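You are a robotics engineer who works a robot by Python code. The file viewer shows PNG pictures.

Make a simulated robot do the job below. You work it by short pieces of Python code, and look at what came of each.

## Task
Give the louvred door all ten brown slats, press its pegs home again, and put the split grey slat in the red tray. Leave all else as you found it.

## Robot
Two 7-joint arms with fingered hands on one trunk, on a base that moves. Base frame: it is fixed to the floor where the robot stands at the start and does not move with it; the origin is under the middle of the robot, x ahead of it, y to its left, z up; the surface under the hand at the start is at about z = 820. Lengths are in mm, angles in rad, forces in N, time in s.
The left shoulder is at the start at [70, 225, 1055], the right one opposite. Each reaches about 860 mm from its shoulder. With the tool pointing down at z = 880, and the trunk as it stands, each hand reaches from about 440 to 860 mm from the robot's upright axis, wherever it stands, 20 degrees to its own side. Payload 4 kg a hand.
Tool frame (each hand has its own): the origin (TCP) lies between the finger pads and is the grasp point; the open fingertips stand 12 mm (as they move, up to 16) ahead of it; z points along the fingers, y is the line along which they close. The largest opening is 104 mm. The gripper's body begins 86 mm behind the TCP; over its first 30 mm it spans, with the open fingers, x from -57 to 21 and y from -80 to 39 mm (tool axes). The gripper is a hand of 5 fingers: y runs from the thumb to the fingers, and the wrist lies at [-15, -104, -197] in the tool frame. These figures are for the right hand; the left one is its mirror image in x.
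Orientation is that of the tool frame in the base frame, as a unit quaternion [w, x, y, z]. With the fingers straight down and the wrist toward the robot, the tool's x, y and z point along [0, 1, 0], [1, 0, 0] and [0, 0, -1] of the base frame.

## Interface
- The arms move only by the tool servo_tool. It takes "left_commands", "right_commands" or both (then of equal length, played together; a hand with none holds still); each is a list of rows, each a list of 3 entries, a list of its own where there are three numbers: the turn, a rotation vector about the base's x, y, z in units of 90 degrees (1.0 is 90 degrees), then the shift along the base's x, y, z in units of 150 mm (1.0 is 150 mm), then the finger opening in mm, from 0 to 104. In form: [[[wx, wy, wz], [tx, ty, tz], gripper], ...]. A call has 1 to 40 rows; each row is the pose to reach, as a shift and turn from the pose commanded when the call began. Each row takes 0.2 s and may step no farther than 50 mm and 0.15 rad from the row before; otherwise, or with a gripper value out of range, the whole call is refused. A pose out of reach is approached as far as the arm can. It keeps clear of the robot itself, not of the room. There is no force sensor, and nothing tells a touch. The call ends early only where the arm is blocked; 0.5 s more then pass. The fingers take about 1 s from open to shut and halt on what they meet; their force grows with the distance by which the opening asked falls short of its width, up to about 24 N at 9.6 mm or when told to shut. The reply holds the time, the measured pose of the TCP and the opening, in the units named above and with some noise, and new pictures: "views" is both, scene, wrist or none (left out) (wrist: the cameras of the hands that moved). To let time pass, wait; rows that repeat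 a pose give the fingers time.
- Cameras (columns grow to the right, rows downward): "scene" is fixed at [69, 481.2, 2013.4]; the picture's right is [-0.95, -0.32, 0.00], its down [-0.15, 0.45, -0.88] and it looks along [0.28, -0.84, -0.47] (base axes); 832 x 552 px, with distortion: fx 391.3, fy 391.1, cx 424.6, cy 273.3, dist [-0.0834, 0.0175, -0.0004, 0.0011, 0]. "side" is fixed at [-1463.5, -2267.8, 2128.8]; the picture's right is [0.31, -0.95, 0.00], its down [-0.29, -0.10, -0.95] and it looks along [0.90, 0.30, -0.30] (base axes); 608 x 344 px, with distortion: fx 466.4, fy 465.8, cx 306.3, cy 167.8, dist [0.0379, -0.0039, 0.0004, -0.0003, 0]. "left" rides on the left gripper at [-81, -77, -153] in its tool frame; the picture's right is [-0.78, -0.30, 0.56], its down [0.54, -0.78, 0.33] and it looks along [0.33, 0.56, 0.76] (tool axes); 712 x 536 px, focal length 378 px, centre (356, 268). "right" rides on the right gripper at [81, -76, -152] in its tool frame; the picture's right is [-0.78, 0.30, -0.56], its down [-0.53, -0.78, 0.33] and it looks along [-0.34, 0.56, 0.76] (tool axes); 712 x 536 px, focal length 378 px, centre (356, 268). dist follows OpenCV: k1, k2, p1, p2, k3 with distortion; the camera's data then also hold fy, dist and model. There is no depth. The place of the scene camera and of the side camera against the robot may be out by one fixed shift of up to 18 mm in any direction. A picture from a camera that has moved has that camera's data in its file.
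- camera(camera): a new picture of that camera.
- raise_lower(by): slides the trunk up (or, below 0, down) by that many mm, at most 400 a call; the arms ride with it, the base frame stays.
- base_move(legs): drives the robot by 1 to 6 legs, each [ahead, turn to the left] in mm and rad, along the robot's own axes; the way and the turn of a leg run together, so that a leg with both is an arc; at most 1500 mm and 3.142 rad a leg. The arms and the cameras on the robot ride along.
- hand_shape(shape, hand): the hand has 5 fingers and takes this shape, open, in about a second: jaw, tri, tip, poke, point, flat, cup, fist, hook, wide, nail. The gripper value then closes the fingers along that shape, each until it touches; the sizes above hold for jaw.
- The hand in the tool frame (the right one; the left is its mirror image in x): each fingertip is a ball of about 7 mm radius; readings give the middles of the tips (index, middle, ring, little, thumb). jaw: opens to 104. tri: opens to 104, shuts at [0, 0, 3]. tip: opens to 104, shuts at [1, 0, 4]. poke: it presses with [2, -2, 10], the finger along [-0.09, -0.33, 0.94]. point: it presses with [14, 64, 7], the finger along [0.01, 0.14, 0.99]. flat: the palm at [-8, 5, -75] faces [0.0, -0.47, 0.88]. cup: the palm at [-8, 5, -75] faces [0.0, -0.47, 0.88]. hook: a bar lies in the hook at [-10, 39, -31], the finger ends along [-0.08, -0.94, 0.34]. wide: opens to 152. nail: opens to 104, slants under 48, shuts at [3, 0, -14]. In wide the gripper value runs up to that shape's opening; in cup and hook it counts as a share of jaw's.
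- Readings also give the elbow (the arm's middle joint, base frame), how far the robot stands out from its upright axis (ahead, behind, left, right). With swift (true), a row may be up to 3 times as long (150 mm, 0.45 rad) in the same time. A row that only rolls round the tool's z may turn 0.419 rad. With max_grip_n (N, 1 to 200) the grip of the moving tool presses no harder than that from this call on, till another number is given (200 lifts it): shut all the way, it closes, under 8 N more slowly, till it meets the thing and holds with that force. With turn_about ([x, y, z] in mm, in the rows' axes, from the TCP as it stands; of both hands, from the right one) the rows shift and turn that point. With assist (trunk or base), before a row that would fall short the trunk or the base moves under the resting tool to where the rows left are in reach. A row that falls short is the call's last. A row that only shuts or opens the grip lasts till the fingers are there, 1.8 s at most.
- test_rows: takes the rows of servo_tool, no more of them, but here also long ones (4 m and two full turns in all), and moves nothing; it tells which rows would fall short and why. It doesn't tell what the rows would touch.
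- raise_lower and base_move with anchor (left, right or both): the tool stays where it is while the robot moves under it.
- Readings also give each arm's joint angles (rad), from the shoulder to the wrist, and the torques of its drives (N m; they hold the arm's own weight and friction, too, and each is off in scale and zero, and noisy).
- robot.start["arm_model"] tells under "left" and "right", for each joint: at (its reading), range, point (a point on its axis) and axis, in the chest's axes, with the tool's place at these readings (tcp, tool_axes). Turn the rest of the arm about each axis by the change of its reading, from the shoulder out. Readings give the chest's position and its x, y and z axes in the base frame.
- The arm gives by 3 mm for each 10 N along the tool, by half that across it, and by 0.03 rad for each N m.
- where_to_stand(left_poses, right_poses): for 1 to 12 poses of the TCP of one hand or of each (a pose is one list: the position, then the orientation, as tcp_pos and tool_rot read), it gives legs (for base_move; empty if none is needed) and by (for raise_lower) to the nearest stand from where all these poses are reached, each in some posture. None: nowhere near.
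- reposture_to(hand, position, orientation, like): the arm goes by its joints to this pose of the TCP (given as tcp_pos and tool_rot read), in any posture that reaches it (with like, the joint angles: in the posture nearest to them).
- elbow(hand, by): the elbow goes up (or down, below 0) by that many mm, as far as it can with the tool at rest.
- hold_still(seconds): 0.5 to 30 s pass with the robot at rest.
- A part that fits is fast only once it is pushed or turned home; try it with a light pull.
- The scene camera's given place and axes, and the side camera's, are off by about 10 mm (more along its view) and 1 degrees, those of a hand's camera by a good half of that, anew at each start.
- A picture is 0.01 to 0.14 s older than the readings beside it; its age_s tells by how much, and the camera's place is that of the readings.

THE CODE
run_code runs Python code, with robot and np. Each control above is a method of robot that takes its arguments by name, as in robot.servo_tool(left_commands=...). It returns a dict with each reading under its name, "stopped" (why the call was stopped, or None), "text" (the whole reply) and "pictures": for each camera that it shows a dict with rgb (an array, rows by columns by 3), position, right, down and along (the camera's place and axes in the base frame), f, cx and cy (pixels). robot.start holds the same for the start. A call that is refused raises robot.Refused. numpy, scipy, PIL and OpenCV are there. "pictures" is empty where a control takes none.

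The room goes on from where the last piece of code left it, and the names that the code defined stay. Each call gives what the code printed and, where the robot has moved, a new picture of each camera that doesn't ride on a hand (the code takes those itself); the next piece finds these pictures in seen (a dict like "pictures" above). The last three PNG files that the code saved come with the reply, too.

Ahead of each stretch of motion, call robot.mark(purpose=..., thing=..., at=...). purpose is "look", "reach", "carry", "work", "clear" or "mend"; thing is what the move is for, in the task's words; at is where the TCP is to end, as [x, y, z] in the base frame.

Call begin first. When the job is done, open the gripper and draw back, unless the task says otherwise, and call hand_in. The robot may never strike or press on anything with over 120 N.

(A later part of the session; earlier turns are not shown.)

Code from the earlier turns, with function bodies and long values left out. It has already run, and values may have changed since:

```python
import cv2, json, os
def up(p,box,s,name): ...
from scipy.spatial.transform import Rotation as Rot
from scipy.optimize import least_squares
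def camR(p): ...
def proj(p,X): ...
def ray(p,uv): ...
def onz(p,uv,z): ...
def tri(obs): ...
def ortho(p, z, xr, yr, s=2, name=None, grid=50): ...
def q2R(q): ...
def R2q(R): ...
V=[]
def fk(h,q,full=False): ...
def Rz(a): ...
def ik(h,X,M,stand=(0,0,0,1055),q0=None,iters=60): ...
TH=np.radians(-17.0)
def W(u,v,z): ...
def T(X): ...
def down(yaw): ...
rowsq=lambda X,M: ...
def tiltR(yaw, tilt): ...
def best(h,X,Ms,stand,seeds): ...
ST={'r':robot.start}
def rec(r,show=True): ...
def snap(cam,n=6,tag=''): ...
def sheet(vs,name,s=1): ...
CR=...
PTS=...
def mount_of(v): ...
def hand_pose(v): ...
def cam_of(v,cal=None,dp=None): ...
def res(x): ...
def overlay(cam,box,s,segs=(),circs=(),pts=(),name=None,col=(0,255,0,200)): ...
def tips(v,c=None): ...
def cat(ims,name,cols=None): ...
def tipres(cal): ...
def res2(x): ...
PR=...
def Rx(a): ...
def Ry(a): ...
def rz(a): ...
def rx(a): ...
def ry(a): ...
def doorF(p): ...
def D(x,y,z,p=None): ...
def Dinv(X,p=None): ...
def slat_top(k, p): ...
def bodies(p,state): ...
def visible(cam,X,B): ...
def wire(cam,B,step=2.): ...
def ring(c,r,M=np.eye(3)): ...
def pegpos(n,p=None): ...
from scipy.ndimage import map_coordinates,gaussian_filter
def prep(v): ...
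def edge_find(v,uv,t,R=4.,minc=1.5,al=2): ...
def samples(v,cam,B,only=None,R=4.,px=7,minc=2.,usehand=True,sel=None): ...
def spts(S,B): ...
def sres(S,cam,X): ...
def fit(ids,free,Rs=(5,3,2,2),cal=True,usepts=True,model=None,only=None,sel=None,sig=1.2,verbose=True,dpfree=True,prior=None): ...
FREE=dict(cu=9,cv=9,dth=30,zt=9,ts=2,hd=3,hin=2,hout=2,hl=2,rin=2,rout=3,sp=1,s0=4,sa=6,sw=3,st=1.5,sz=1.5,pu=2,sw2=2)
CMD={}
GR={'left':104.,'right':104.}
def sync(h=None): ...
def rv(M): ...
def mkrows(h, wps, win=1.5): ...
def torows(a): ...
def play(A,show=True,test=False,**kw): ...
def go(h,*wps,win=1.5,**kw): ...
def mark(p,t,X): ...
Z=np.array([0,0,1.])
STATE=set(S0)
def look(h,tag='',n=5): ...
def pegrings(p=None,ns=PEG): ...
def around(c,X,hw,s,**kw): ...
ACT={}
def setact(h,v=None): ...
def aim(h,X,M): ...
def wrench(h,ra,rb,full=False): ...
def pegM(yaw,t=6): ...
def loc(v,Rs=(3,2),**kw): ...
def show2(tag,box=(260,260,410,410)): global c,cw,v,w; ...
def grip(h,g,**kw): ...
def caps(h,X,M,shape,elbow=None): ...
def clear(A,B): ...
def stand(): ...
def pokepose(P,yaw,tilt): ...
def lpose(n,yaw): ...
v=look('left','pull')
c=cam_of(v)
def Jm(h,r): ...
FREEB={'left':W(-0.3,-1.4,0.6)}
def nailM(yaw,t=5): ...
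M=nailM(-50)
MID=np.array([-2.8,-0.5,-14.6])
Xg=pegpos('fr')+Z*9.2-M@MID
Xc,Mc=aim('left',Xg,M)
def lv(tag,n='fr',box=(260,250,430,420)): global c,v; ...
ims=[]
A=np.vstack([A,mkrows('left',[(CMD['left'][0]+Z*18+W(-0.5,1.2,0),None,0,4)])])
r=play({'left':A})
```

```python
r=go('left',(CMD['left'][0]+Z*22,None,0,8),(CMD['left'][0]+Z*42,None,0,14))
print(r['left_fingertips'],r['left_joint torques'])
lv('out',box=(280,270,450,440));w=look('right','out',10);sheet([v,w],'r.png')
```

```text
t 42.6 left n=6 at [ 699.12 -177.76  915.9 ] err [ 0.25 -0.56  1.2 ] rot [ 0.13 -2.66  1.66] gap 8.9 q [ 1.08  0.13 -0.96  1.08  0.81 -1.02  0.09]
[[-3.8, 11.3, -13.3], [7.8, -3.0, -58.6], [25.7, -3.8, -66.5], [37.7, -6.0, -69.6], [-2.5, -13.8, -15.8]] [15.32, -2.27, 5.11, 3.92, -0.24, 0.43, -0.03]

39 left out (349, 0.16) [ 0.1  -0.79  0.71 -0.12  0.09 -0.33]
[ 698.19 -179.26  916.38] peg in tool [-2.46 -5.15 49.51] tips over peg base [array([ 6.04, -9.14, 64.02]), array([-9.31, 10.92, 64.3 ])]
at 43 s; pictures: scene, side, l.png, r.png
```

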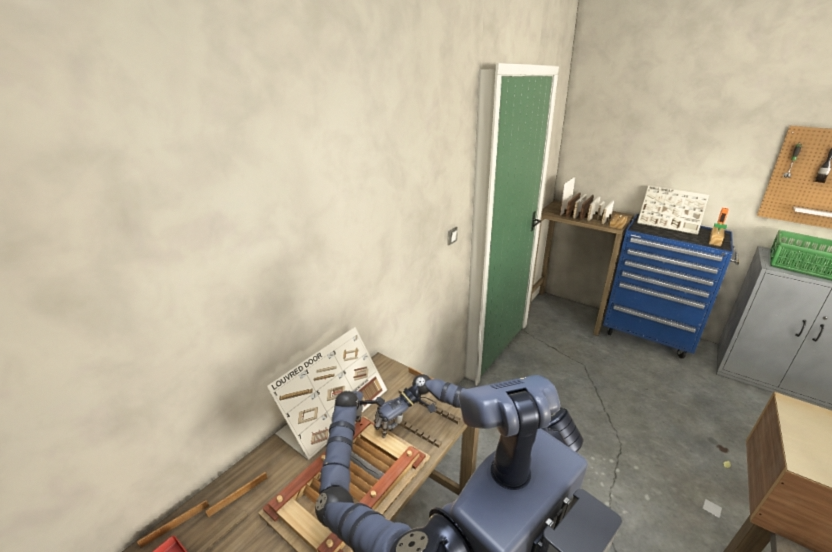

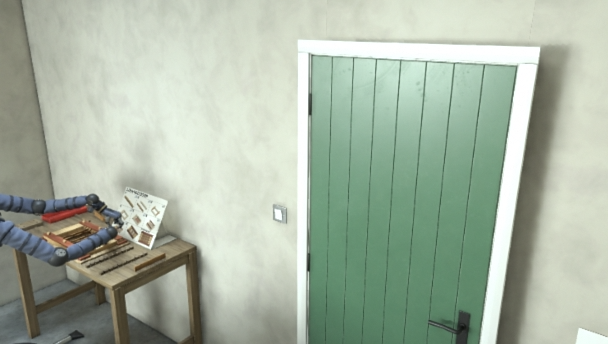

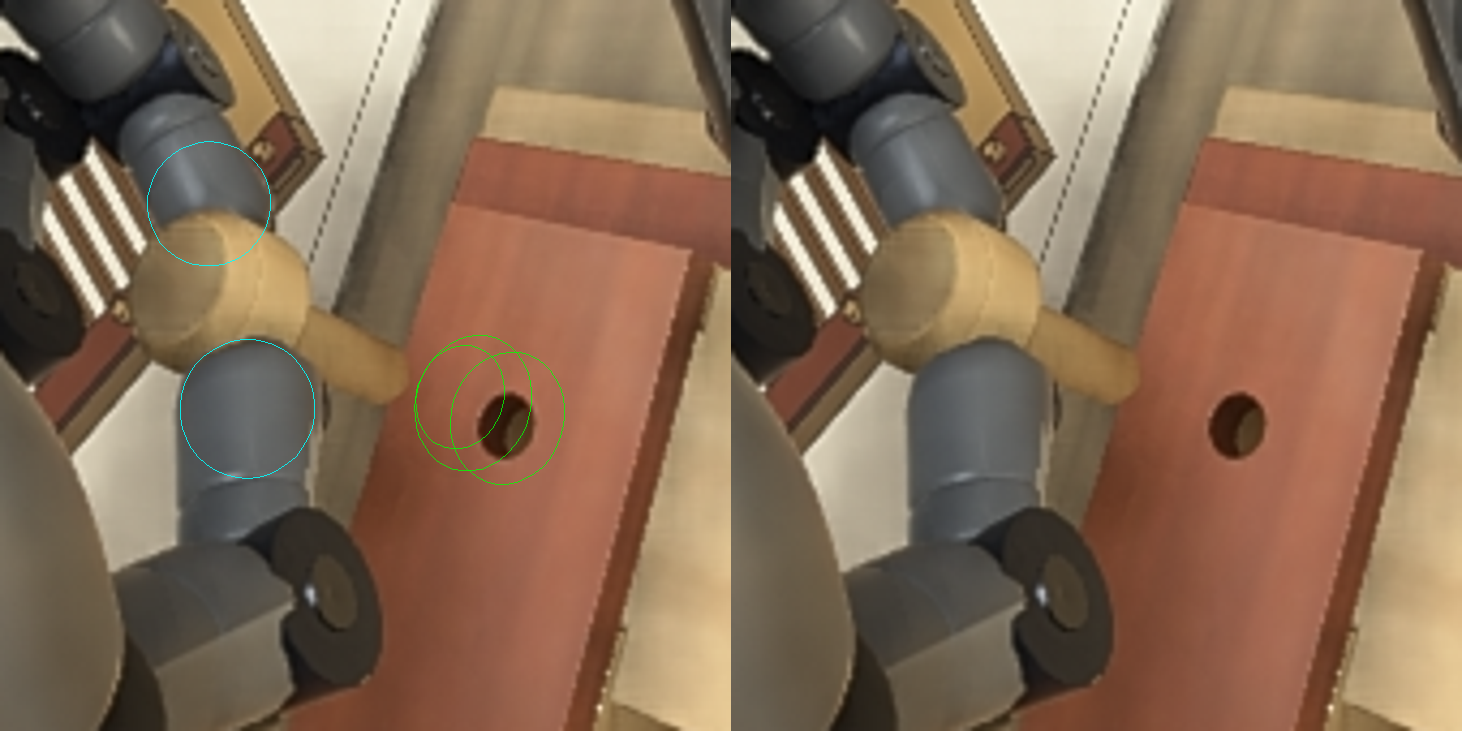

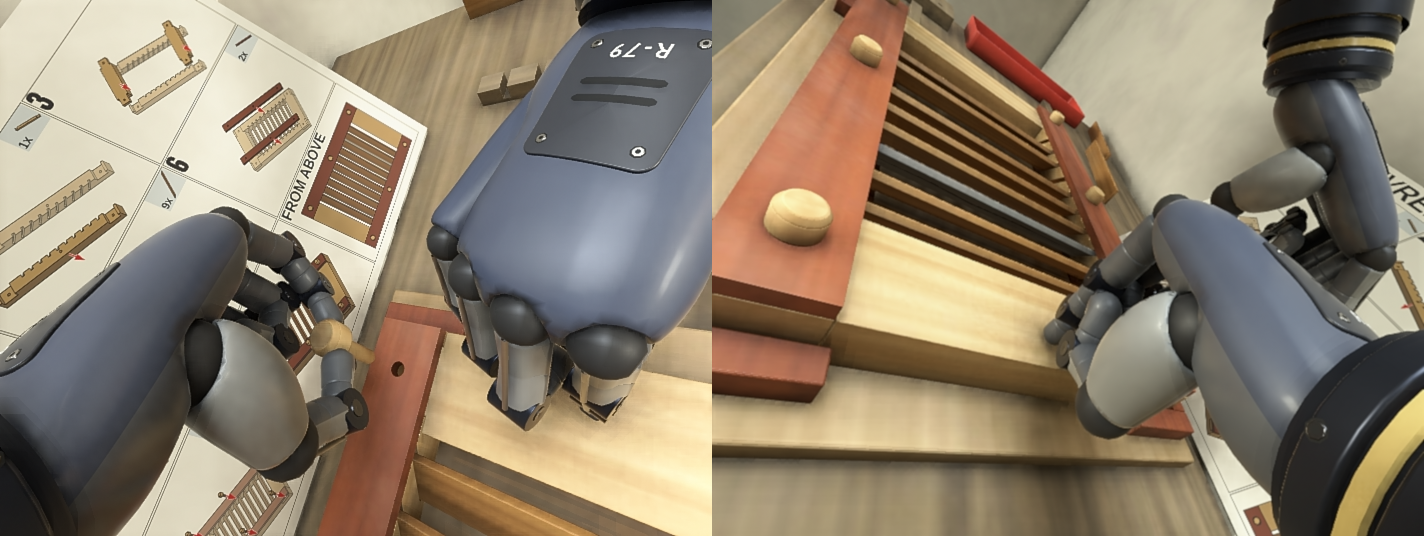

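```python
print(ST['r']['right_joint angles'],T(ST['r']['right_tcp_pos']),T(np.array(ST['r']['right_tcp_pos'])-CMD['right'][0]),T(rv(q2R(ST['r']['right_tool_rot']).as_matrix()@CMD['right'][1].T))*1000,ST['r']['right_joint torques'],ST['r']['right_fingertips'][0])
PS=dict(L=31.,rs=4.,rt=2.8,lc=2.,rh=9.,h1=9.,h2=12.3,rtop=6.8)
TT=np.linspace(0,2*np.pi,72,endpoint=False)
def peg_local(ps):
    f=lambda z,r:np.stack([r*np.cos(TT),r*np.sin(TT),np.full_like(TT,z)],1)
    return [f(0,ps['rh']),f(ps['h1'],ps['rh']),f(ps['h2'],ps['rtop']),f(0,ps['rs']),f(-ps['L']+ps['lc'],ps['rs']),f(-ps['L'],ps['rt'])]
def pegframe(x):  # x: underside of head (3), two leans in mrad; world frame
    return x[:3],Rot.from_rotvec([x[3]/1000,x[4]/1000,0]).as_matrix()
def peg_samples(v,cam,x,ps,R,shaft=True,minz=None):
    prep(v);o,M=pegframe(x);Pl=np.vstack(peg_local(ps));q=proj(cam,o+Pl@M.T);S=[];hulls=[]
    for k,ix in enumerate((np.arange(0,216),np.arange(216,432))):
        if k and not shaft: break
        hl=ix[cv2.convexHull(q[ix].astype(np.float32),returnPoints=False)[:,0]];hulls.append(q[hl].astype(np.float32))
        for a,b in zip(hl,np.roll(hl,-1)):
            ln=np.linalg.norm(q[b]-q[a]);m=max(1,int(ln/1.5))
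            if ln<0.05: continue
            for f in (np.arange(m)+.5)/m:
                u=q[a]*(1-f)+q[b]*f
                if k and cv2.pointPolygonTest(hulls[0],tuple(map(float,u)),True)>-2: continue
                if minz is not None and (o+M@(Pl[a]*(1-f)+Pl[b]*f))[2]<minz: continue
                S.append((a,b,f,min(1,ln/m)))
    view=(cam['position']-o)@M
    for j in range(72):
        if Pl[144+j,:2]@view[:2]>0.2*ps['rtop']*np.linalg.norm(view[:2]): S.append((144+j,144+(j+1)%72,.5,.5))
    a,b,f,wt=map(np.array,zip(*S));uv=q[a]*(1-f[:,None])+q[b]*f[:,None];t=q[b]-q[a];t/=np.linalg.norm(t,axis=1)[:,None]
    m,n,ok,g=edge_find(v,uv,t,R,1.2,al=1)
    ch=np.maximum(*[map_coordinates(v['lab'][...,2],[(m+s*2*n)[:,1]-.5,(m+s*2*n)[:,0]-.5],order=1) for s in(-1,1)])
    ok&=ch>14
    # drop what lies behind the thumb
    if v['cam']=='left' and 'M' in cam:
        th=tips(v,cam)[4][0];c0=proj(cam,th);c1=proj(cam,th-cam['M'][:,1]*20);e=c1-c0;tt=np.clip((uv-c0)@e/(e@e),0,1)
        ok&=np.linalg.norm(uv-c0-tt[:,None]*e,axis=1)>8.8*cam['f']/np.linalg.norm(th-cam['position'])
    return a[ok],b[ok],f[ok],m[ok],n[ok],np.sqrt(wt[ok])*np.clip(g[ok]/5,.4,1)
def peg_res(cam,x,ps,S):
    a,b,f,m,n,w=S;o,M=pegframe(x);Pl=np.vstack(peg_local(ps));X=o+(Pl[a]*(1-f[:,None])+Pl[b]*f[:,None])@M.T
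    return ((proj(cam,X)-m)*n).sum(1)*w
def peg_fit(vs,x0,sd=(2,2,1,60,60),free={},Rs=(6,4,2.5,2),start=None,**kw):
    x0=np.array(x0,float);x=x0.copy() if start is None else np.array(start,float);ps=dict(PS);fn=list(free);cams=[cam_of(v) for v in vs]
    for R in Rs:
        SS=[peg_samples(v,c,x,ps,R,**kw) for v,c in zip(vs,cams)]
        def f(y):
            p={**ps,**dict(zip(fn,y[5:]))}
            return np.r_[np.concatenate([peg_res(c,y[:5],p,S)/.7 for c,S in zip(cams,SS)]),(y[:5]-x0)/np.array(sd),[(y[5+j]-PS[k])/free[k] for j,k in enumerate(fn)]]
        s=least_squares(f,np.r_[x,[ps[k] for k in fn]],loss='soft_l1',f_scale=1.,x_scale=np.r_[1,1,1,30,30,np.ones(len(fn))]);x=s.x[:5];ps.update(zip(fn,s.x[5:]))
    sdv=np.sqrt(np.diag(np.linalg.inv(s.jac.T@s.jac)))
    return x,ps,sdv,float(np.median(np.abs(s.fun))*.7),SS
def pegwire(x,ps=None):
    o,M=pegframe(x);return [o+np.vstack([r_,r_[:1]])@M.T for r_ in peg_local(ps or PS)]
v=V[39];c=cam_of(v);x0=np.r_[pegpos('fr')+W(-1,1,58),0,0]
x,ps,sd,med,SS=peg_fit([v],x0,sd=(1.5,1.5,1.5,15,15),free=dict(L=5,rs=.5,rt=1,lc=1.5,rh=.3,h1=1,h2=1,rtop=.6),Rs=(8,6,4,3,2,2))
print(Dinv(x[:3])-Dinv(pegpos('fr')),x[3:],{k:round(float(a),2) for k,a in ps.items()},sd,med)
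cat([overlay(c,(300,305,390,385),8,pegwire(x,ps)),overlay(c,(300,305,390,385),8)],'l.png')
```

```text
[0.801, 0.429, -0.754, 1.148, 1.799, -1.115, -1.278] [ 600.23 -188.13  869.1 ] [ 3.18  2.84 15.6 ] [ 19.12 -14.25   0.  ] [3.71, 5.84, -1.89, -1.77, -2.93, -0.81, -0.27] [2.1, -3.4, 1.4]
[ 0.36  0.94 58.92] [11.12  7.61] {'L': 29.92, 'rs': 3.63, 'rt': 2.62, 'lc': 1.84, 'rh': 9.05, 'h1': 7.46, 'h2': 11.81, 'rtop': 6.95} [ 1.15  0.5   1.41  6.88 14.53  1.27  0.09  0.67  1.    0.13  0.57  0.27  0.12] 0.17421809462998952
at 43 s; pictures: l.png
```

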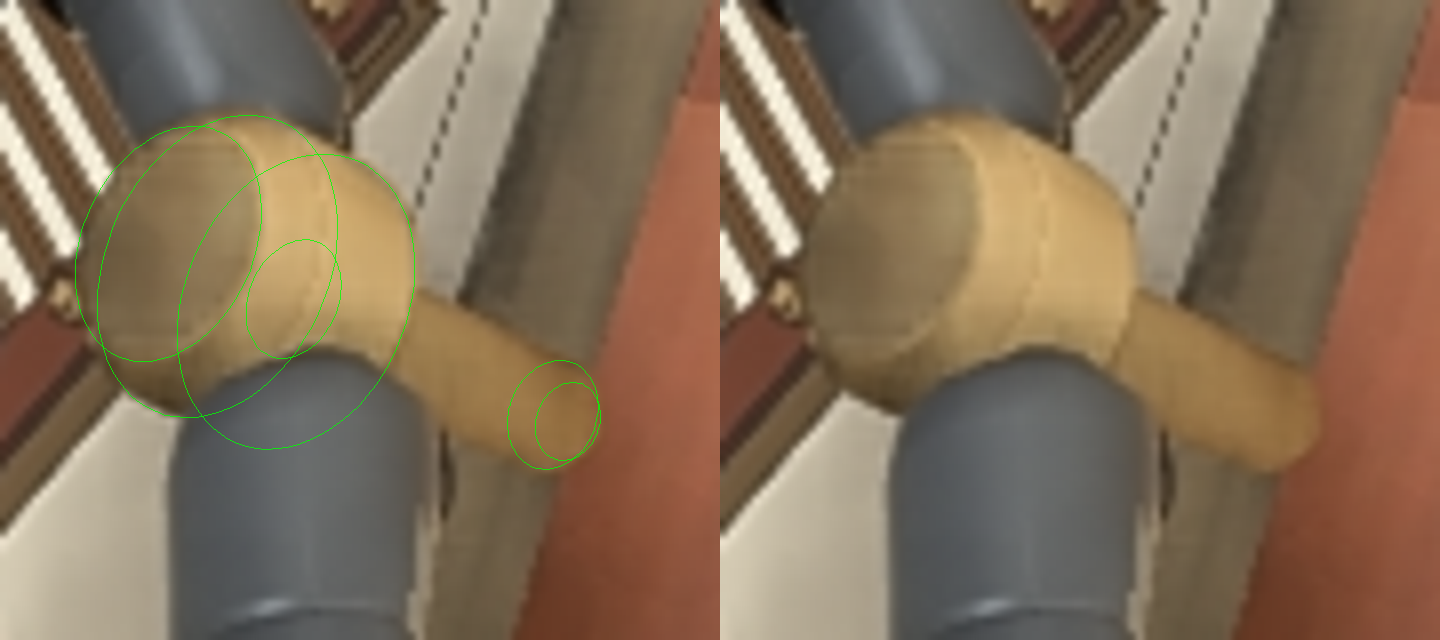

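```python
PS.update(L=30.,rs=3.65,rt=2.6,lc=1.8,rh=9.03,h1=8.2,h2=11.9,rtop=6.95)
v=V[39];c=cam_of(v);x,ps,sd,med,SS=peg_fit([v],x,sd=(1.5,1.5,1.5,30,30),Rs=(3,2))
def inhand(c,x):
    o,M=pegframe(x);return c['M'].T@(o-c['X']),c['M'].T@M[:,2]
HELD=inhand(c,x);print(HELD,x[3:],med)
CR['29']=(29,0,0,2)
up(V[29],(150,10,370,170),6.5,'l.png')
for n in('h21','h22','h31','h32','A_r','A_l'): print(n,T(tri([(cam_of(V[i]),uv) for i,uv in PTS[n]])[0]))
def orthoT(cam,z,ur,vr,s=2,name=None,grid=50):
    cc=dict(cam);cc['position']=T(cam['position'])
    for k in('right','down','along'): cc[k]=T(cam[k])
    return ortho(cc,z,ur,vr,s,name,grid)
cat([orthoT(cam_of(V[i]),846,(400,980),(100,620),1.4) for i in(0,4)],'r.png')
```

```text
(array([-1.32, -0.24, -8.71]), array([ 0.  ,  0.1 , -0.99])) [10.95  7.34] 0.18825214194652645
h21 [510.74 522.25 843.83]
h22 [510.75 481.63 844.2 ]
h31 [471.24 519.52 846.24]
h32 [470.85 481.09 844.88]
A_r [829.53 145.   848.47]
A_l [862.62 340.64 849.99]
at 43 s; pictures: l.png, r.png
```

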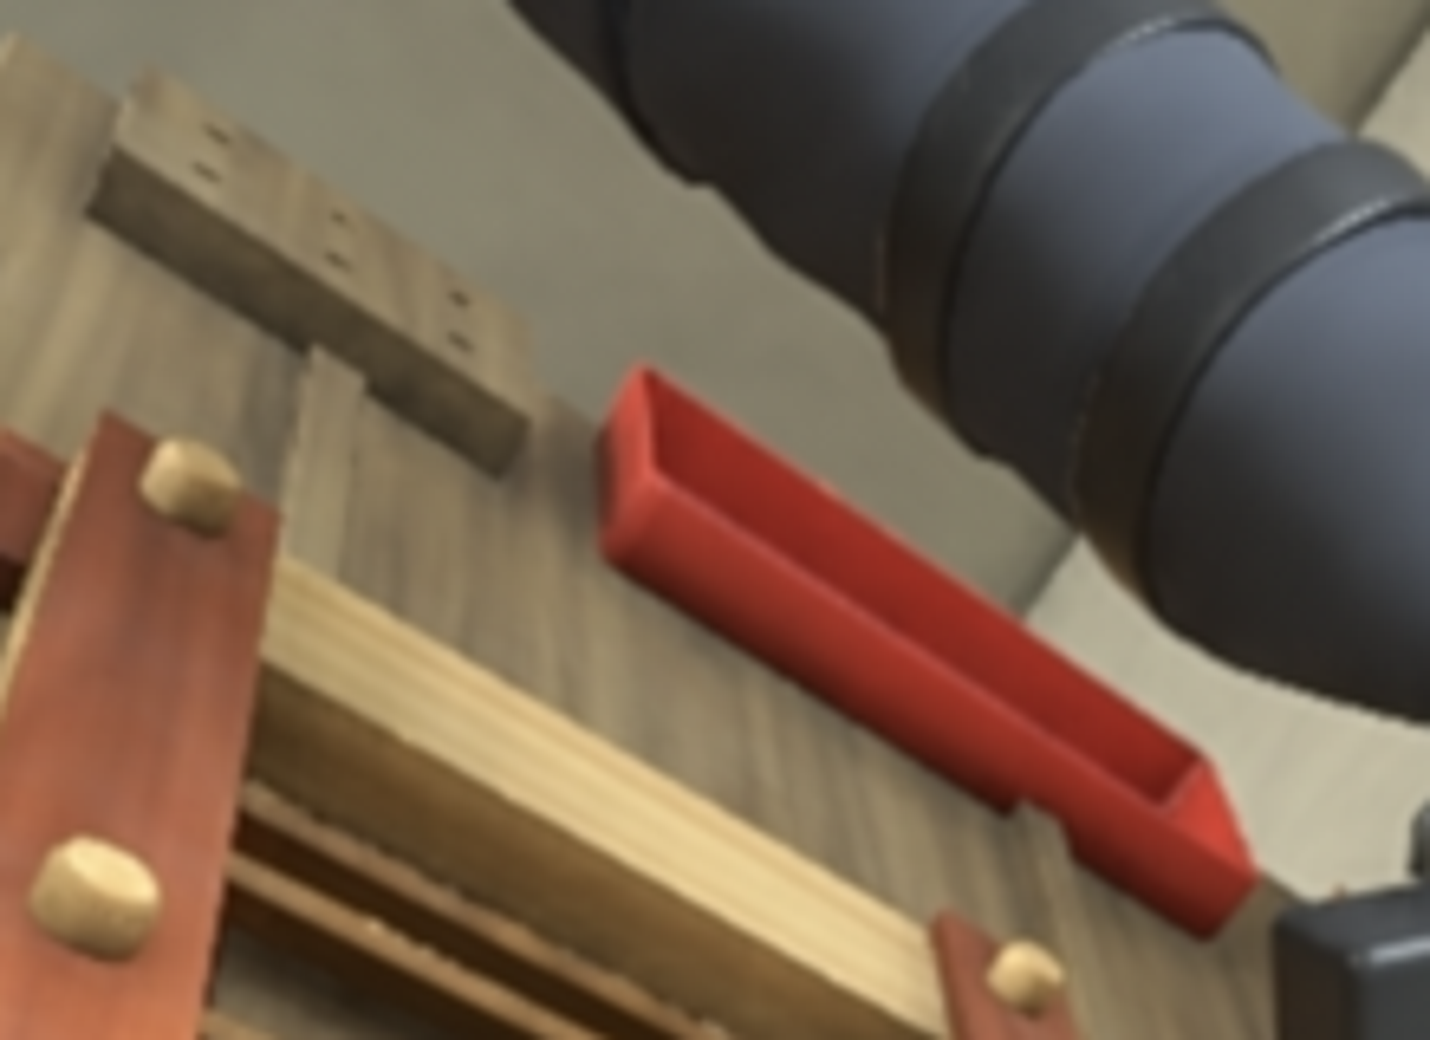

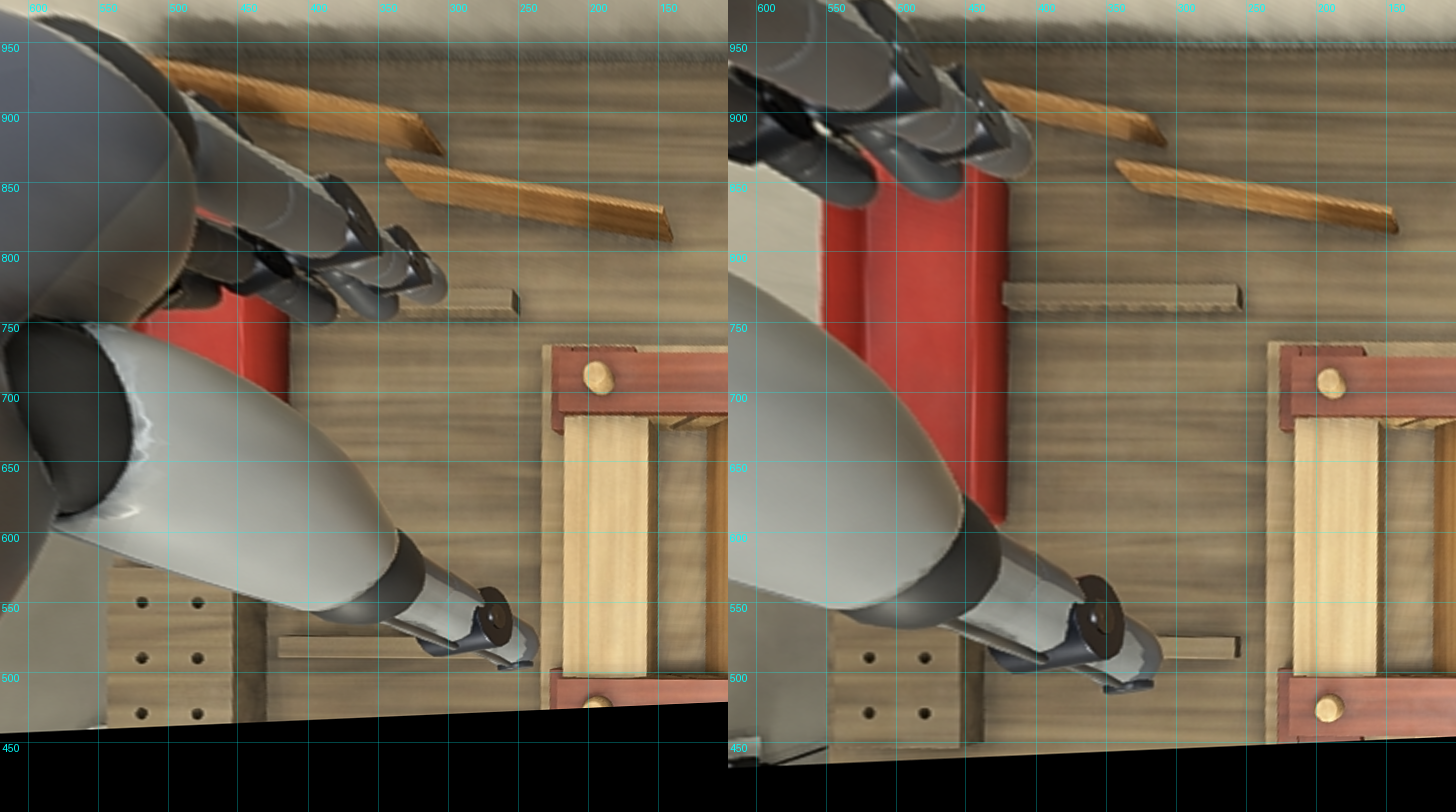

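```python
for n,p in dict(h31=(217,132),h32=(208,170),h21=(339,216),h22=(336,261),h11=(459,298),h12=(461,342)).items(): PTS.setdefault(n,[]).append((29,np.array([150+p[0]/6.5,10+p[1]/6.5])))
PTS['h11'].append((0,np.array([180+89/2.8,130+907/2.8])));PTS['h12'].append((0,np.array([180+146/2.8,130+903/2.8])))
HOLE={n:tri([(cam_of(V[i]),uv) for i,uv in PTS[n]])[0] for n in('h11','h12','h21','h22','h31','h32')}
for n in HOLE: print(n,T(HOLE[n]))
def heldpose(tip,yaw,held=None):
    # hand pose that stands the held peg upright with its tip at 'tip'
    o,ax=held or HELD;M=down(yaw);a=M@ax;k=np.cross(a,Z);M=Rot.from_rotvec(k/max(np.linalg.norm(k),1e-9)*np.arccos(np.clip(a[2],-1,1))).as_matrix()@M
    return tip-M@(o-ax*PS['L']),M
setact('left',V[39])
X,M=heldpose(HOLE['h12']+Z*22,-45);Xc,Mc=aim('left',X,M);print(T(X))
mark('carry','far right peg',heldpose(HOLE['h12']-Z*14,-45)[0])
A=mkrows('left',[(W(680,-140,945),None,0,30),(W(565,440,945),Mc,0),(Xc,None,0,25)])
Ar=mkrows('right',[(CMD['right'][0]+Z*9,None,None,4)])
play({'left':A,'right':Ar},test=True)
r=play({'left':A,'right':Ar})
v=look('left','over h12');c=cam_of(v)
def heldx(c,held=None):
    o,ax=held or HELD;a=c['M']@ax;return np.r_[c['X']+c['M']@o,-a[1]*1000,a[0]*1000]
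overlay(c,(0,0,712,536),2,pegwire(heldx(c))+[ring(h,4.4) for h in HOLE.values()],name='l.png')
```

```text
h11 [549.42 523.92 842.85]
h12 [549.84 483.01 843.24]
h21 [509.62 523.53 843.02]
h22 [509.99 483.57 842.44]
h31 [470.06 522.34 843.9 ]
h32 [470.07 481.94 844.28]
[551.58 483.18 886.61]
20 rows: every row is in reach
left fingertips at the last pose, as now bent (base frame): [[671.0, 291.0, 899.0], [672.0, 313.0, 944.0], [687.0, 323.0, 951.0], [696.0, 330.0, 955.0], [660.0, 314.0, 900.0]]
right fingertips at the last pose, as now bent (base frame): [[512.0, -357.0, 859.0], [508.0, -381.0, 904.0], [517.0, -396.0, 910.0], [524.0, -407.0, 915.0], [498.0, -369.0, 898.0]]
t 47.8 left n=20 at [550.86 481.28 886.9 ] err [-1.4  -3.94  1.97] rot [ 5.9  -2.29  2.67] gap 9.3 q [ 0.52  1.72 -1.13  1.42  2.76 -0.72 -1.55]
t 47.8 right n=20 at [ 598.57 -189.89  868.5 ] err [1.52 1.08 6.  ] rot [ 9.09 -8.13  1.16] gap 0.0 q [ 0.8   0.43 -0.76  1.16  1.79 -1.12 -1.26]
at 48 s; pictures: scene, side, l.png
```

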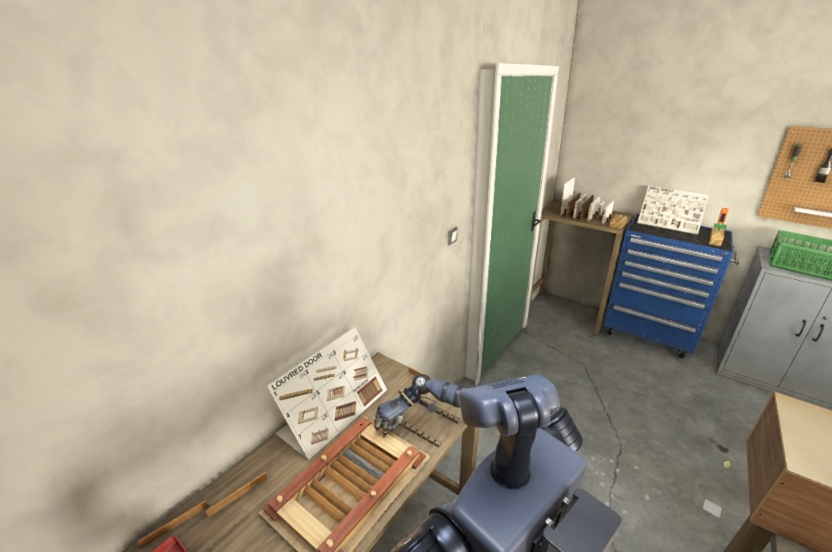

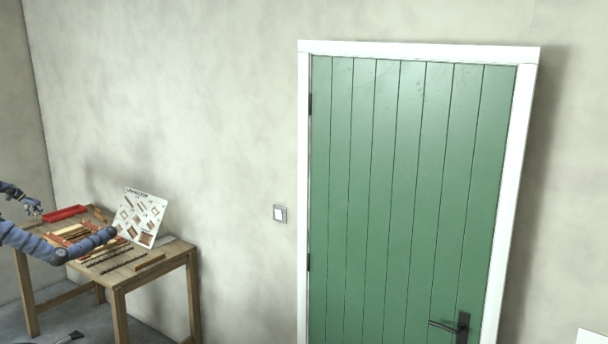

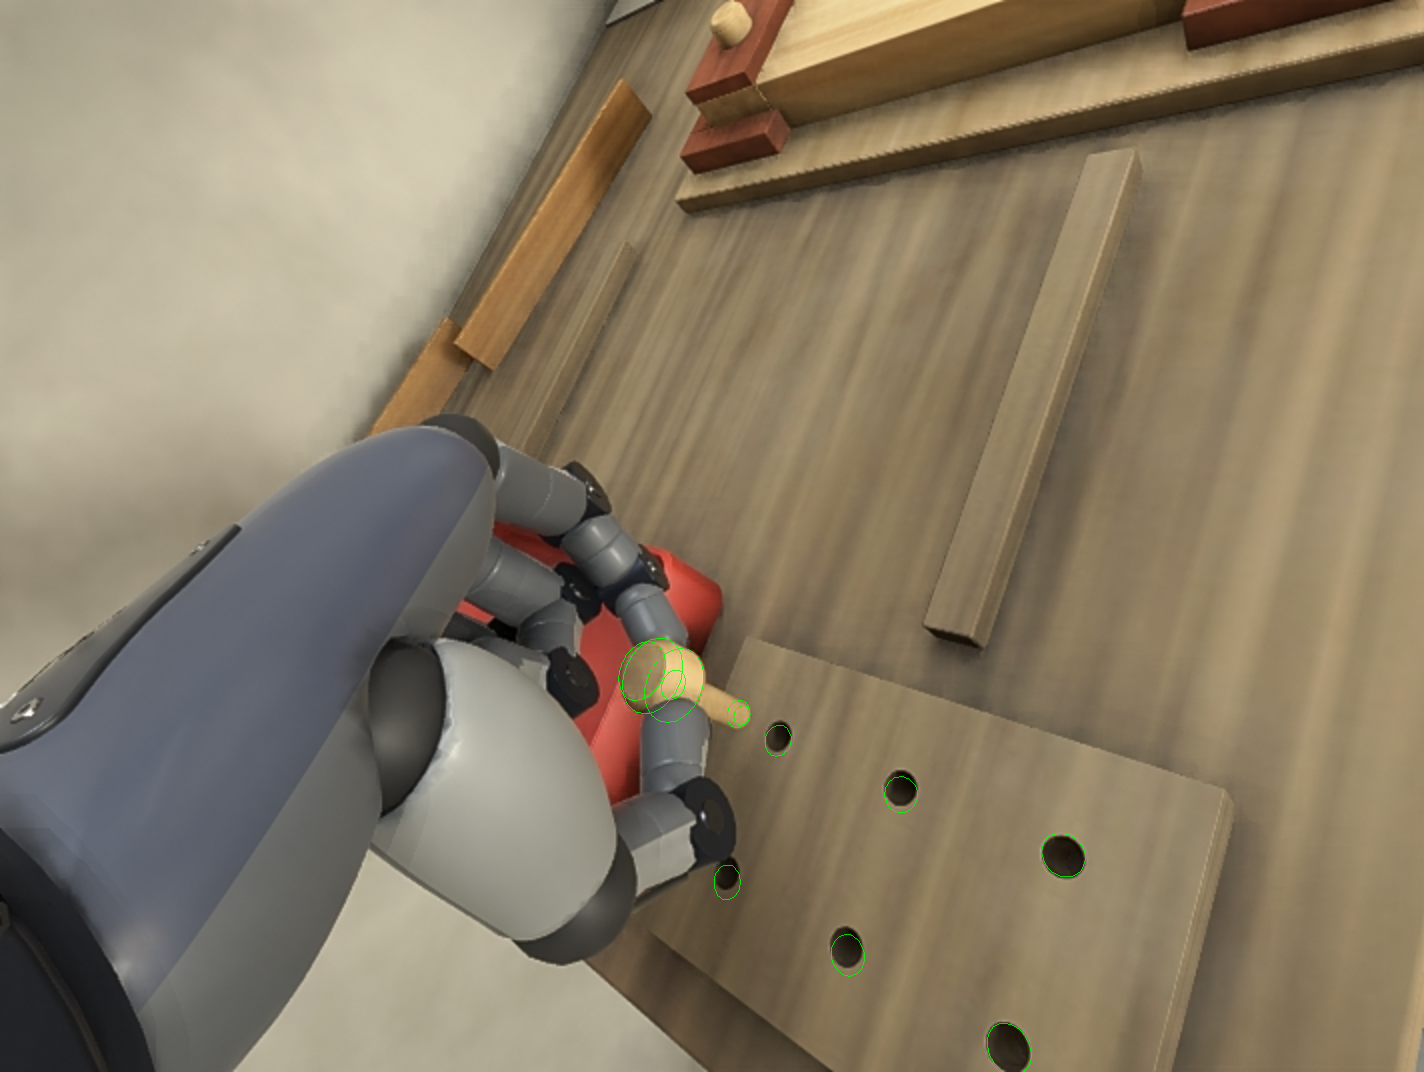

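```python
def hole_find(v,X,rad=4.4,Rs=(5,3,2)):
    cam=cam_of(v);X=np.array(X,float);t=np.linspace(0,2*np.pi,40,endpoint=False);U=np.stack([np.cos(t),np.sin(t),0*t],1)
    for R in Rs:
        q=proj(cam,X+rad*U);tg=np.roll(q,-1,0)-np.roll(q,1,0);tg/=np.linalg.norm(tg,axis=1)[:,None]
        m,n,ok,g=edge_find(v,q,tg,R,2,al=0)
        if ok.sum()<8: return X,rad,9
        s=least_squares(lambda y:np.r_[((proj(cam,np.r_[y[:2],X[2]]+y[2]*U)-m)*n).sum(1)[ok],(y[2]-4.4)/.5],np.r_[X[:2],rad],loss='cauchy',f_scale=.4);X=np.r_[s.x[:2],X[2]];rad=s.x[2]
    return X,rad,float(np.median(np.abs(s.fun)))
v=V[41];print(v['tag'])
for n in HOLE:
    X,rad,e=hole_find(v,HOLE[n]);print(n,T(X),'%.2f %.2f'%(rad,e))
    if n!='h11': PTS[n].append((41,proj(cam_of(v),X)))
PR.update(tz=822.,bu=510.,bv=502.,bz=843.,bth=0.,bhu=65.,bhv=45.,r1u=519.,r2u=769.,rv=342.,rhl=85.,rw=8.,rz=834.,ju=586.,jv=1.,jhu=154.,jhv=238.,jz=830.,jth=0.)
bodies0=bodies
def bodies(p,state):
    B=bodies0(p,state);Rb=rz(TH+p['bth']/1000)
    def add(n,u,v,z,hu,hv,R=Rb): B[n]=(W(u,v,(z+p['tz'])/2),R,np.array([hu,hv,(z-p['tz'])/2]))
    add('block',p['bu'],p['bv'],p['bz'],p['bhu'],p['bhv']);add('rest1',p['r1u'],p['rv'],p['rz'],p['rw'],p['rhl']);add('rest2',p['r2u'],p['rv'],p['rz'],p['rw'],p['rhl'])
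    add('board',p['ju'],p['jv'],p['jz'],p['jhu'],p['jhv'],rz(TH+p['jth']/1000))
    return B
c=cam_of(v);overlay(c,(200,0,712,536),2.4,wire(c,bodies(PR,STATE)),name='l.png')
c=cam_of(V[4]);overlay(c,(260,200,712,536),3,wire(c,bodies(PR,STATE)),name='r.png')
```

```text
over h12
h11 [550.58 521.99 842.85] 4.17 0.19
h12 [550.25 481.87 843.24] 4.32 0.11
h21 [510.63 522.17 843.02] 4.35 0.10
h22 [510.62 482.12 842.44] 4.36 0.09
h31 [470.38 522.24 843.9 ] 4.35 0.10
h32 [469.96 482.38 844.28] 4.31 0.09
at 48 s; pictures: l.png, r.png
```

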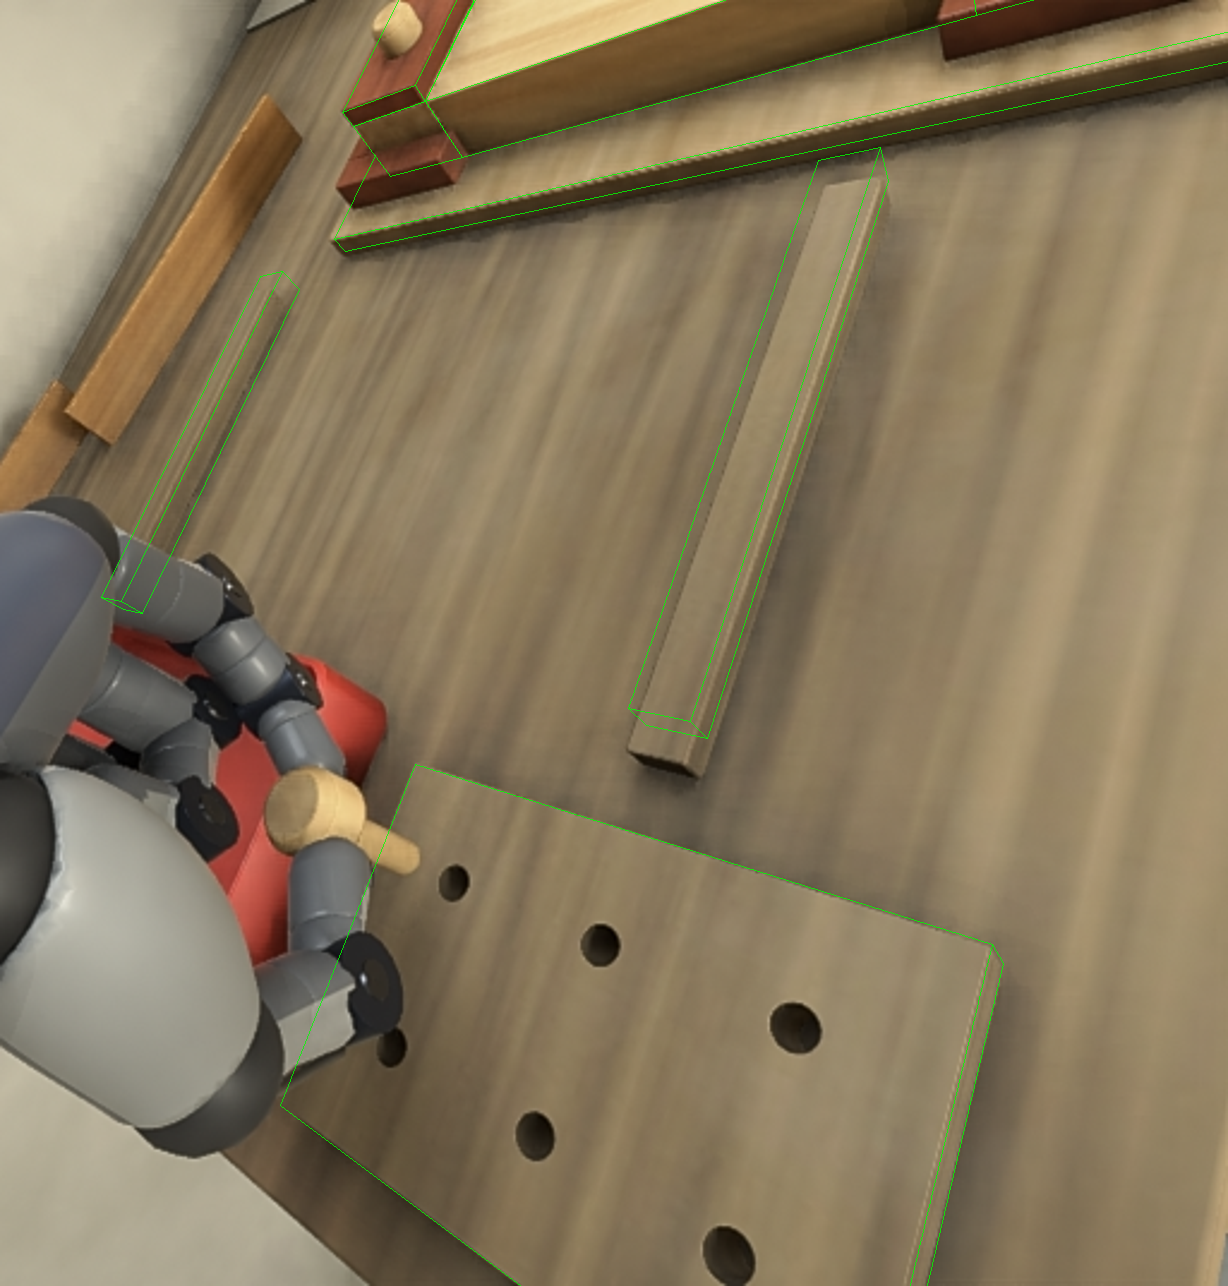

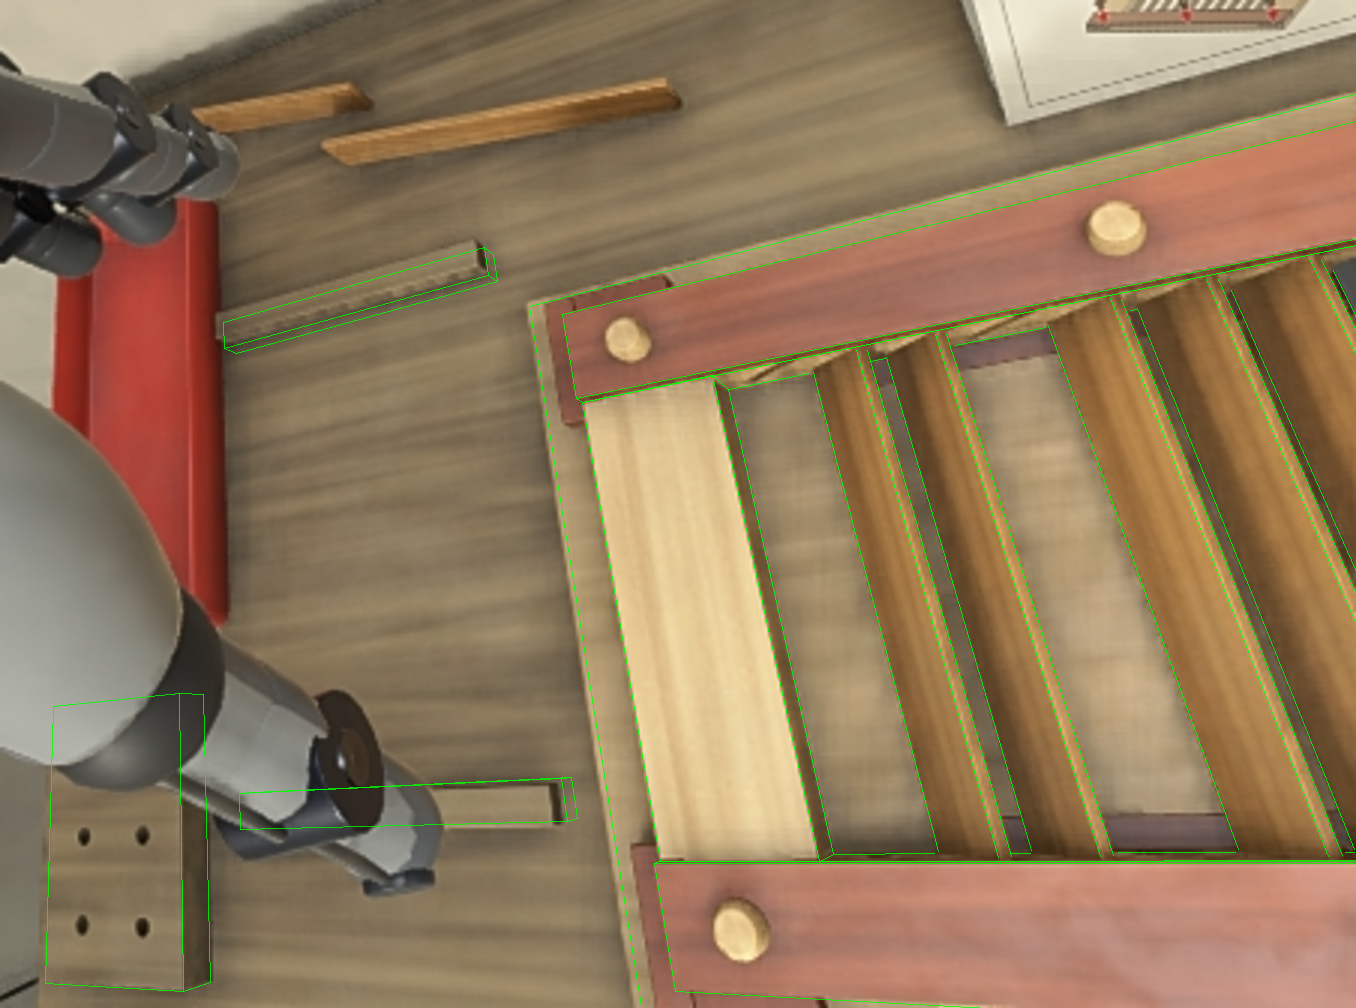

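```python
PR.update(r1u=516.,r2u=776.,rv=350.,tz=820.5,rz=832.5,jhv=239.)
F2=dict(tz=3,bu=3,bv=3,bz=3,bth=20,bhu=2,bhv=2,r1u=3,r2u=3,rv=4,rhl=3,rw=1,rz=3,ju=3,jv=3,jhu=3,jhv=3,jz=3,jth=20)
IDS=[0,1,4,5,6,7,9,19,29,31,39,41]
Xp=fit(IDS,{**FREE,**F2},Rs=(4,3,2,2))
for n in HOLE: print(n,T(Xp[n]))
v=V[41];c=cam_of(v)
x,ps,sd,med,SS=peg_fit([v],heldx(c),sd=(1,1,1,40,40),Rs=(3,2));HELD=inhand(c,x);print(HELD,x[3:],med)
o,M=pegframe(x);tip=o-M[:,2]*PS['L']
def bh(n): return W(PR['bu'],PR['bv'],PR['bz'])+rz(TH+PR['bth']/1000)@np.array([(2-int(n[1]))*40,(1.5-int(n[2]))*40,0])
for n in HOLE: print(n,T(bh(n)),T(hole_find(v,bh(n))[0]))
print('tip',T(tip))
cat([overlay(c,(300,305,410,395),7,pegwire(x)+[ring(bh('h12'),4.4)]),overlay(c,(300,305,410,395),7)],'l.png')
```

```text
L [-6.08  0.14 -2.   -6.02 -8.38  3.88 -0.74] [0.36 0.39 0.48 0.87 0.83 0.78 0.8 ]
R [  0.46  -8.52 -11.7   -2.69   8.06   3.55   0.22] [0.39 0.39 0.51 0.83 0.78 0.71 0.73]
cu 586.78(0.30), cv 1.99(0.28), dth -7.08(0.75), zt 859.32(0.46), ts 7.44(0.10), hd 27.37(0.16), hin 90.18(0.08), hout 130.19(0.14), hl 209.41(0.17), rin 151.93(0.12), rout 209.67(0.16), sp 28.97(0.02), s0 1.87(0.07), sa 44.55(0.15), sw 28.89(0.13), st 5.03(0.05), sz -0.63(0.11), pu 110.22(0.09), sw2 40.19(0.08), tz 820.44(0.48), bu 510.27(0.56), bv 501.96(0.50), bz 843.24(0.60), bth -7.09(1.63), bhu 64.98(0.28), bhv 44.98(0.16), r1u 516.74(0.43), r2u 776.40(0.56), rv 349.49(0.61), rhl 86.14(0.47), rw 7.68(0.08), rz 831.05(0.54), ju 586.39(0.31), jv 1.91(0.29), jhu 154.87(0.14), jhv 239.46(0.18), jz 830.05(0.47), jth -5.87(0.82)
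0 left start (1086, 0.15) [-0.15  0.14 -0.21  0.41 -0.12 -0.26]
1 right start (1136, 0.15) [-0.25  0.24 -0.11 -0.09  0.09  0.22]
4 left raised (885, 0.15) [-0.08 -0.61 -0.06 -0.26 -0.14  0.36]
5 right raised (1028, 0.17) [ 0.6  -0.36  0.22 -0.35 -0.58 -0.54]
6 left turned (828, 0.13) [ 0.49  0.21 -0.    0.34 -0.64  0.05]
7 right turned (355, 0.22) [-0.09  0.26  0.27  0.02 -0.44  0.35]
9 left above fr (503, 0.14) [ 0.07  0.15  0.5   0.28  0.5  -0.49]
19 left nail (485, 0.15) [-0.39  0.63 -0.45 -0.57  0.36  0.71]
29 right beside rail (1072, 0.19) [-0.34 -0.14 -0.2  -1.   -0.15  0.13]
31 right hold (1192, 0.13) [ 0.01  0.07 -0.32  0.42  0.84  0.13]
39 left out (372, 0.18) [ 0.23 -0.63  0.36  0.17  0.06 -0.12]
41 left over h12 (456, 0.11) [-0.15  0.03  0.03  0.33  0.1  -0.31]
h11 [550.11 523.   843.01]
h12 [550.08 481.77 843.58]
h21 [510.22 521.91 843.97]
h22 [510.2  482.05 843.4 ]
h31 [470.39 522.2  843.82]
h32 [470.14 482.3  843.63]
(array([-1.28, -0.17, -8.54]), array([-0.  ,  0.1 , -0.99])) [ 8.64 -4.39] 0.1715017755217127
h11 [550.41 521.68 843.24] [550.34 521.81 843.24]
h12 [550.13 481.68 843.24] [550.23 481.74 843.24]
h21 [510.41 521.96 843.24] [510.54 522.04 843.24]
h22 [510.13 481.96 843.24] [510.23 482.01 843.24]
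h31 [470.42 522.24 843.24] [470.53 522.32 843.24]
h32 [470.13 482.24 843.24] [470.18 482.28 843.24]
tip [548.89 480.67 864.89]
at 48 s; pictures: l.png
```

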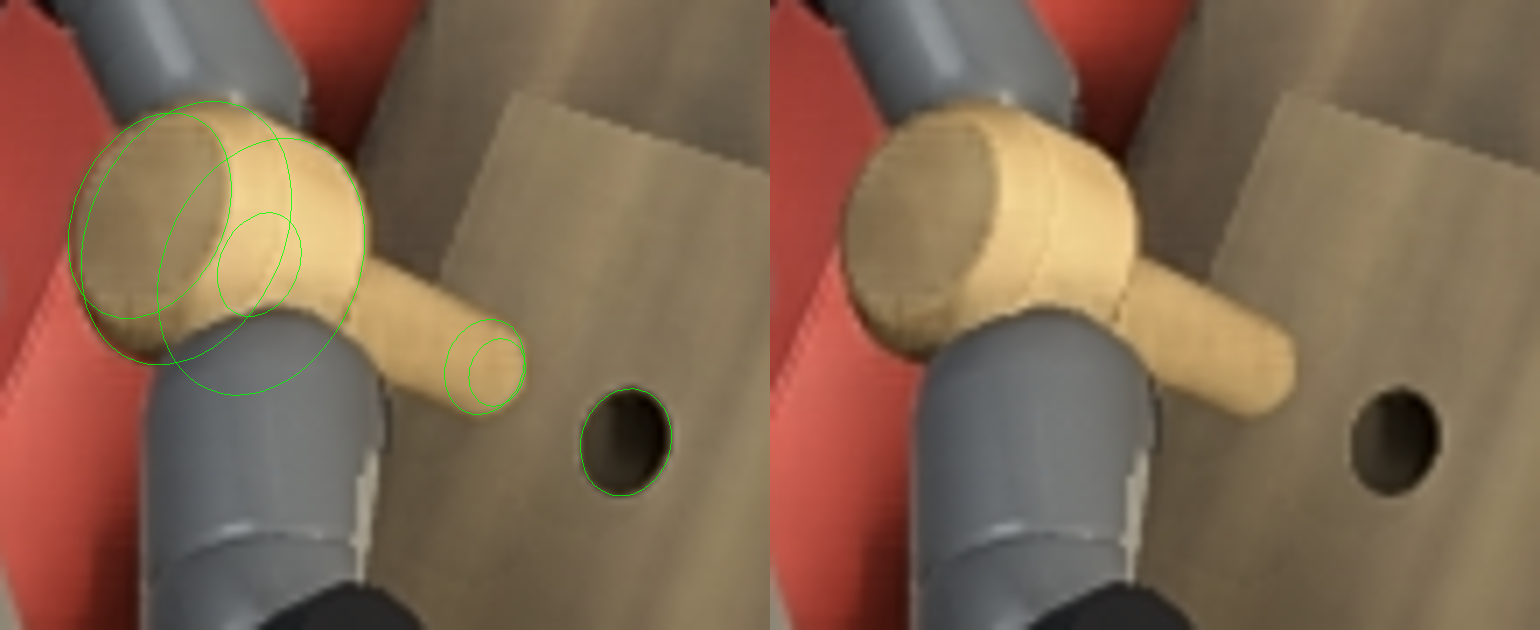

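```python
def heldlook(tag,hole,minz=None,show=True,sd=(1,1,1,40,40),Rs=(3,2)):
    global v,c,HELD,tip,px
    v=look('left',tag);c=loc(v,verbose=False);setact('left',v)
    px,ps,sdv,med,SS=peg_fit([v],heldx(c),sd=sd,Rs=Rs,minz=minz);HELD=inhand(c,px);o,M=pegframe(px);tip=o-M[:,2]*PS['L']
    print('held',HELD[0],np.round(HELD[1],3).tolist(),'lean',px[3:],'fit %.2f'%med,'tip-hole',T(tip-hole),'dp',v['dp'])
    if show: cat([overlay(c,(300,300,410,400),6.5,pegwire(px)+[ring(hole,4.4)]),overlay(c,(300,300,410,400),6.5)],'l.png')
def totip(P,yaw): return aim('left',*heldpose(P,yaw))
setact('left',V[41])
Xc,Mc=totip(bh('h12')+Z*3,-45)
r=go('left',(Xc,Mc,0,10))
heldlook('near h12',bh('h12'))
```

```text
t 49.0 left n=4 at [551.86 483.47 866.7 ] err [-1.68 -2.96  0.42] rot [-1.63 -2.7   2.31] gap 9.3 q [ 0.52  1.67 -1.15  1.36  2.79 -0.73 -1.6 ]
held [-1.14 -0.05 -8.24] [0.003, 0.108, -0.994] lean [-1.98  8.57] fit 0.13 tip-hole [0.05 1.5  1.12] dp [-0.21 -0.33 -0.34  0.84  0.23 -0.83]
at 49 s; pictures: scene, side, l.png
```

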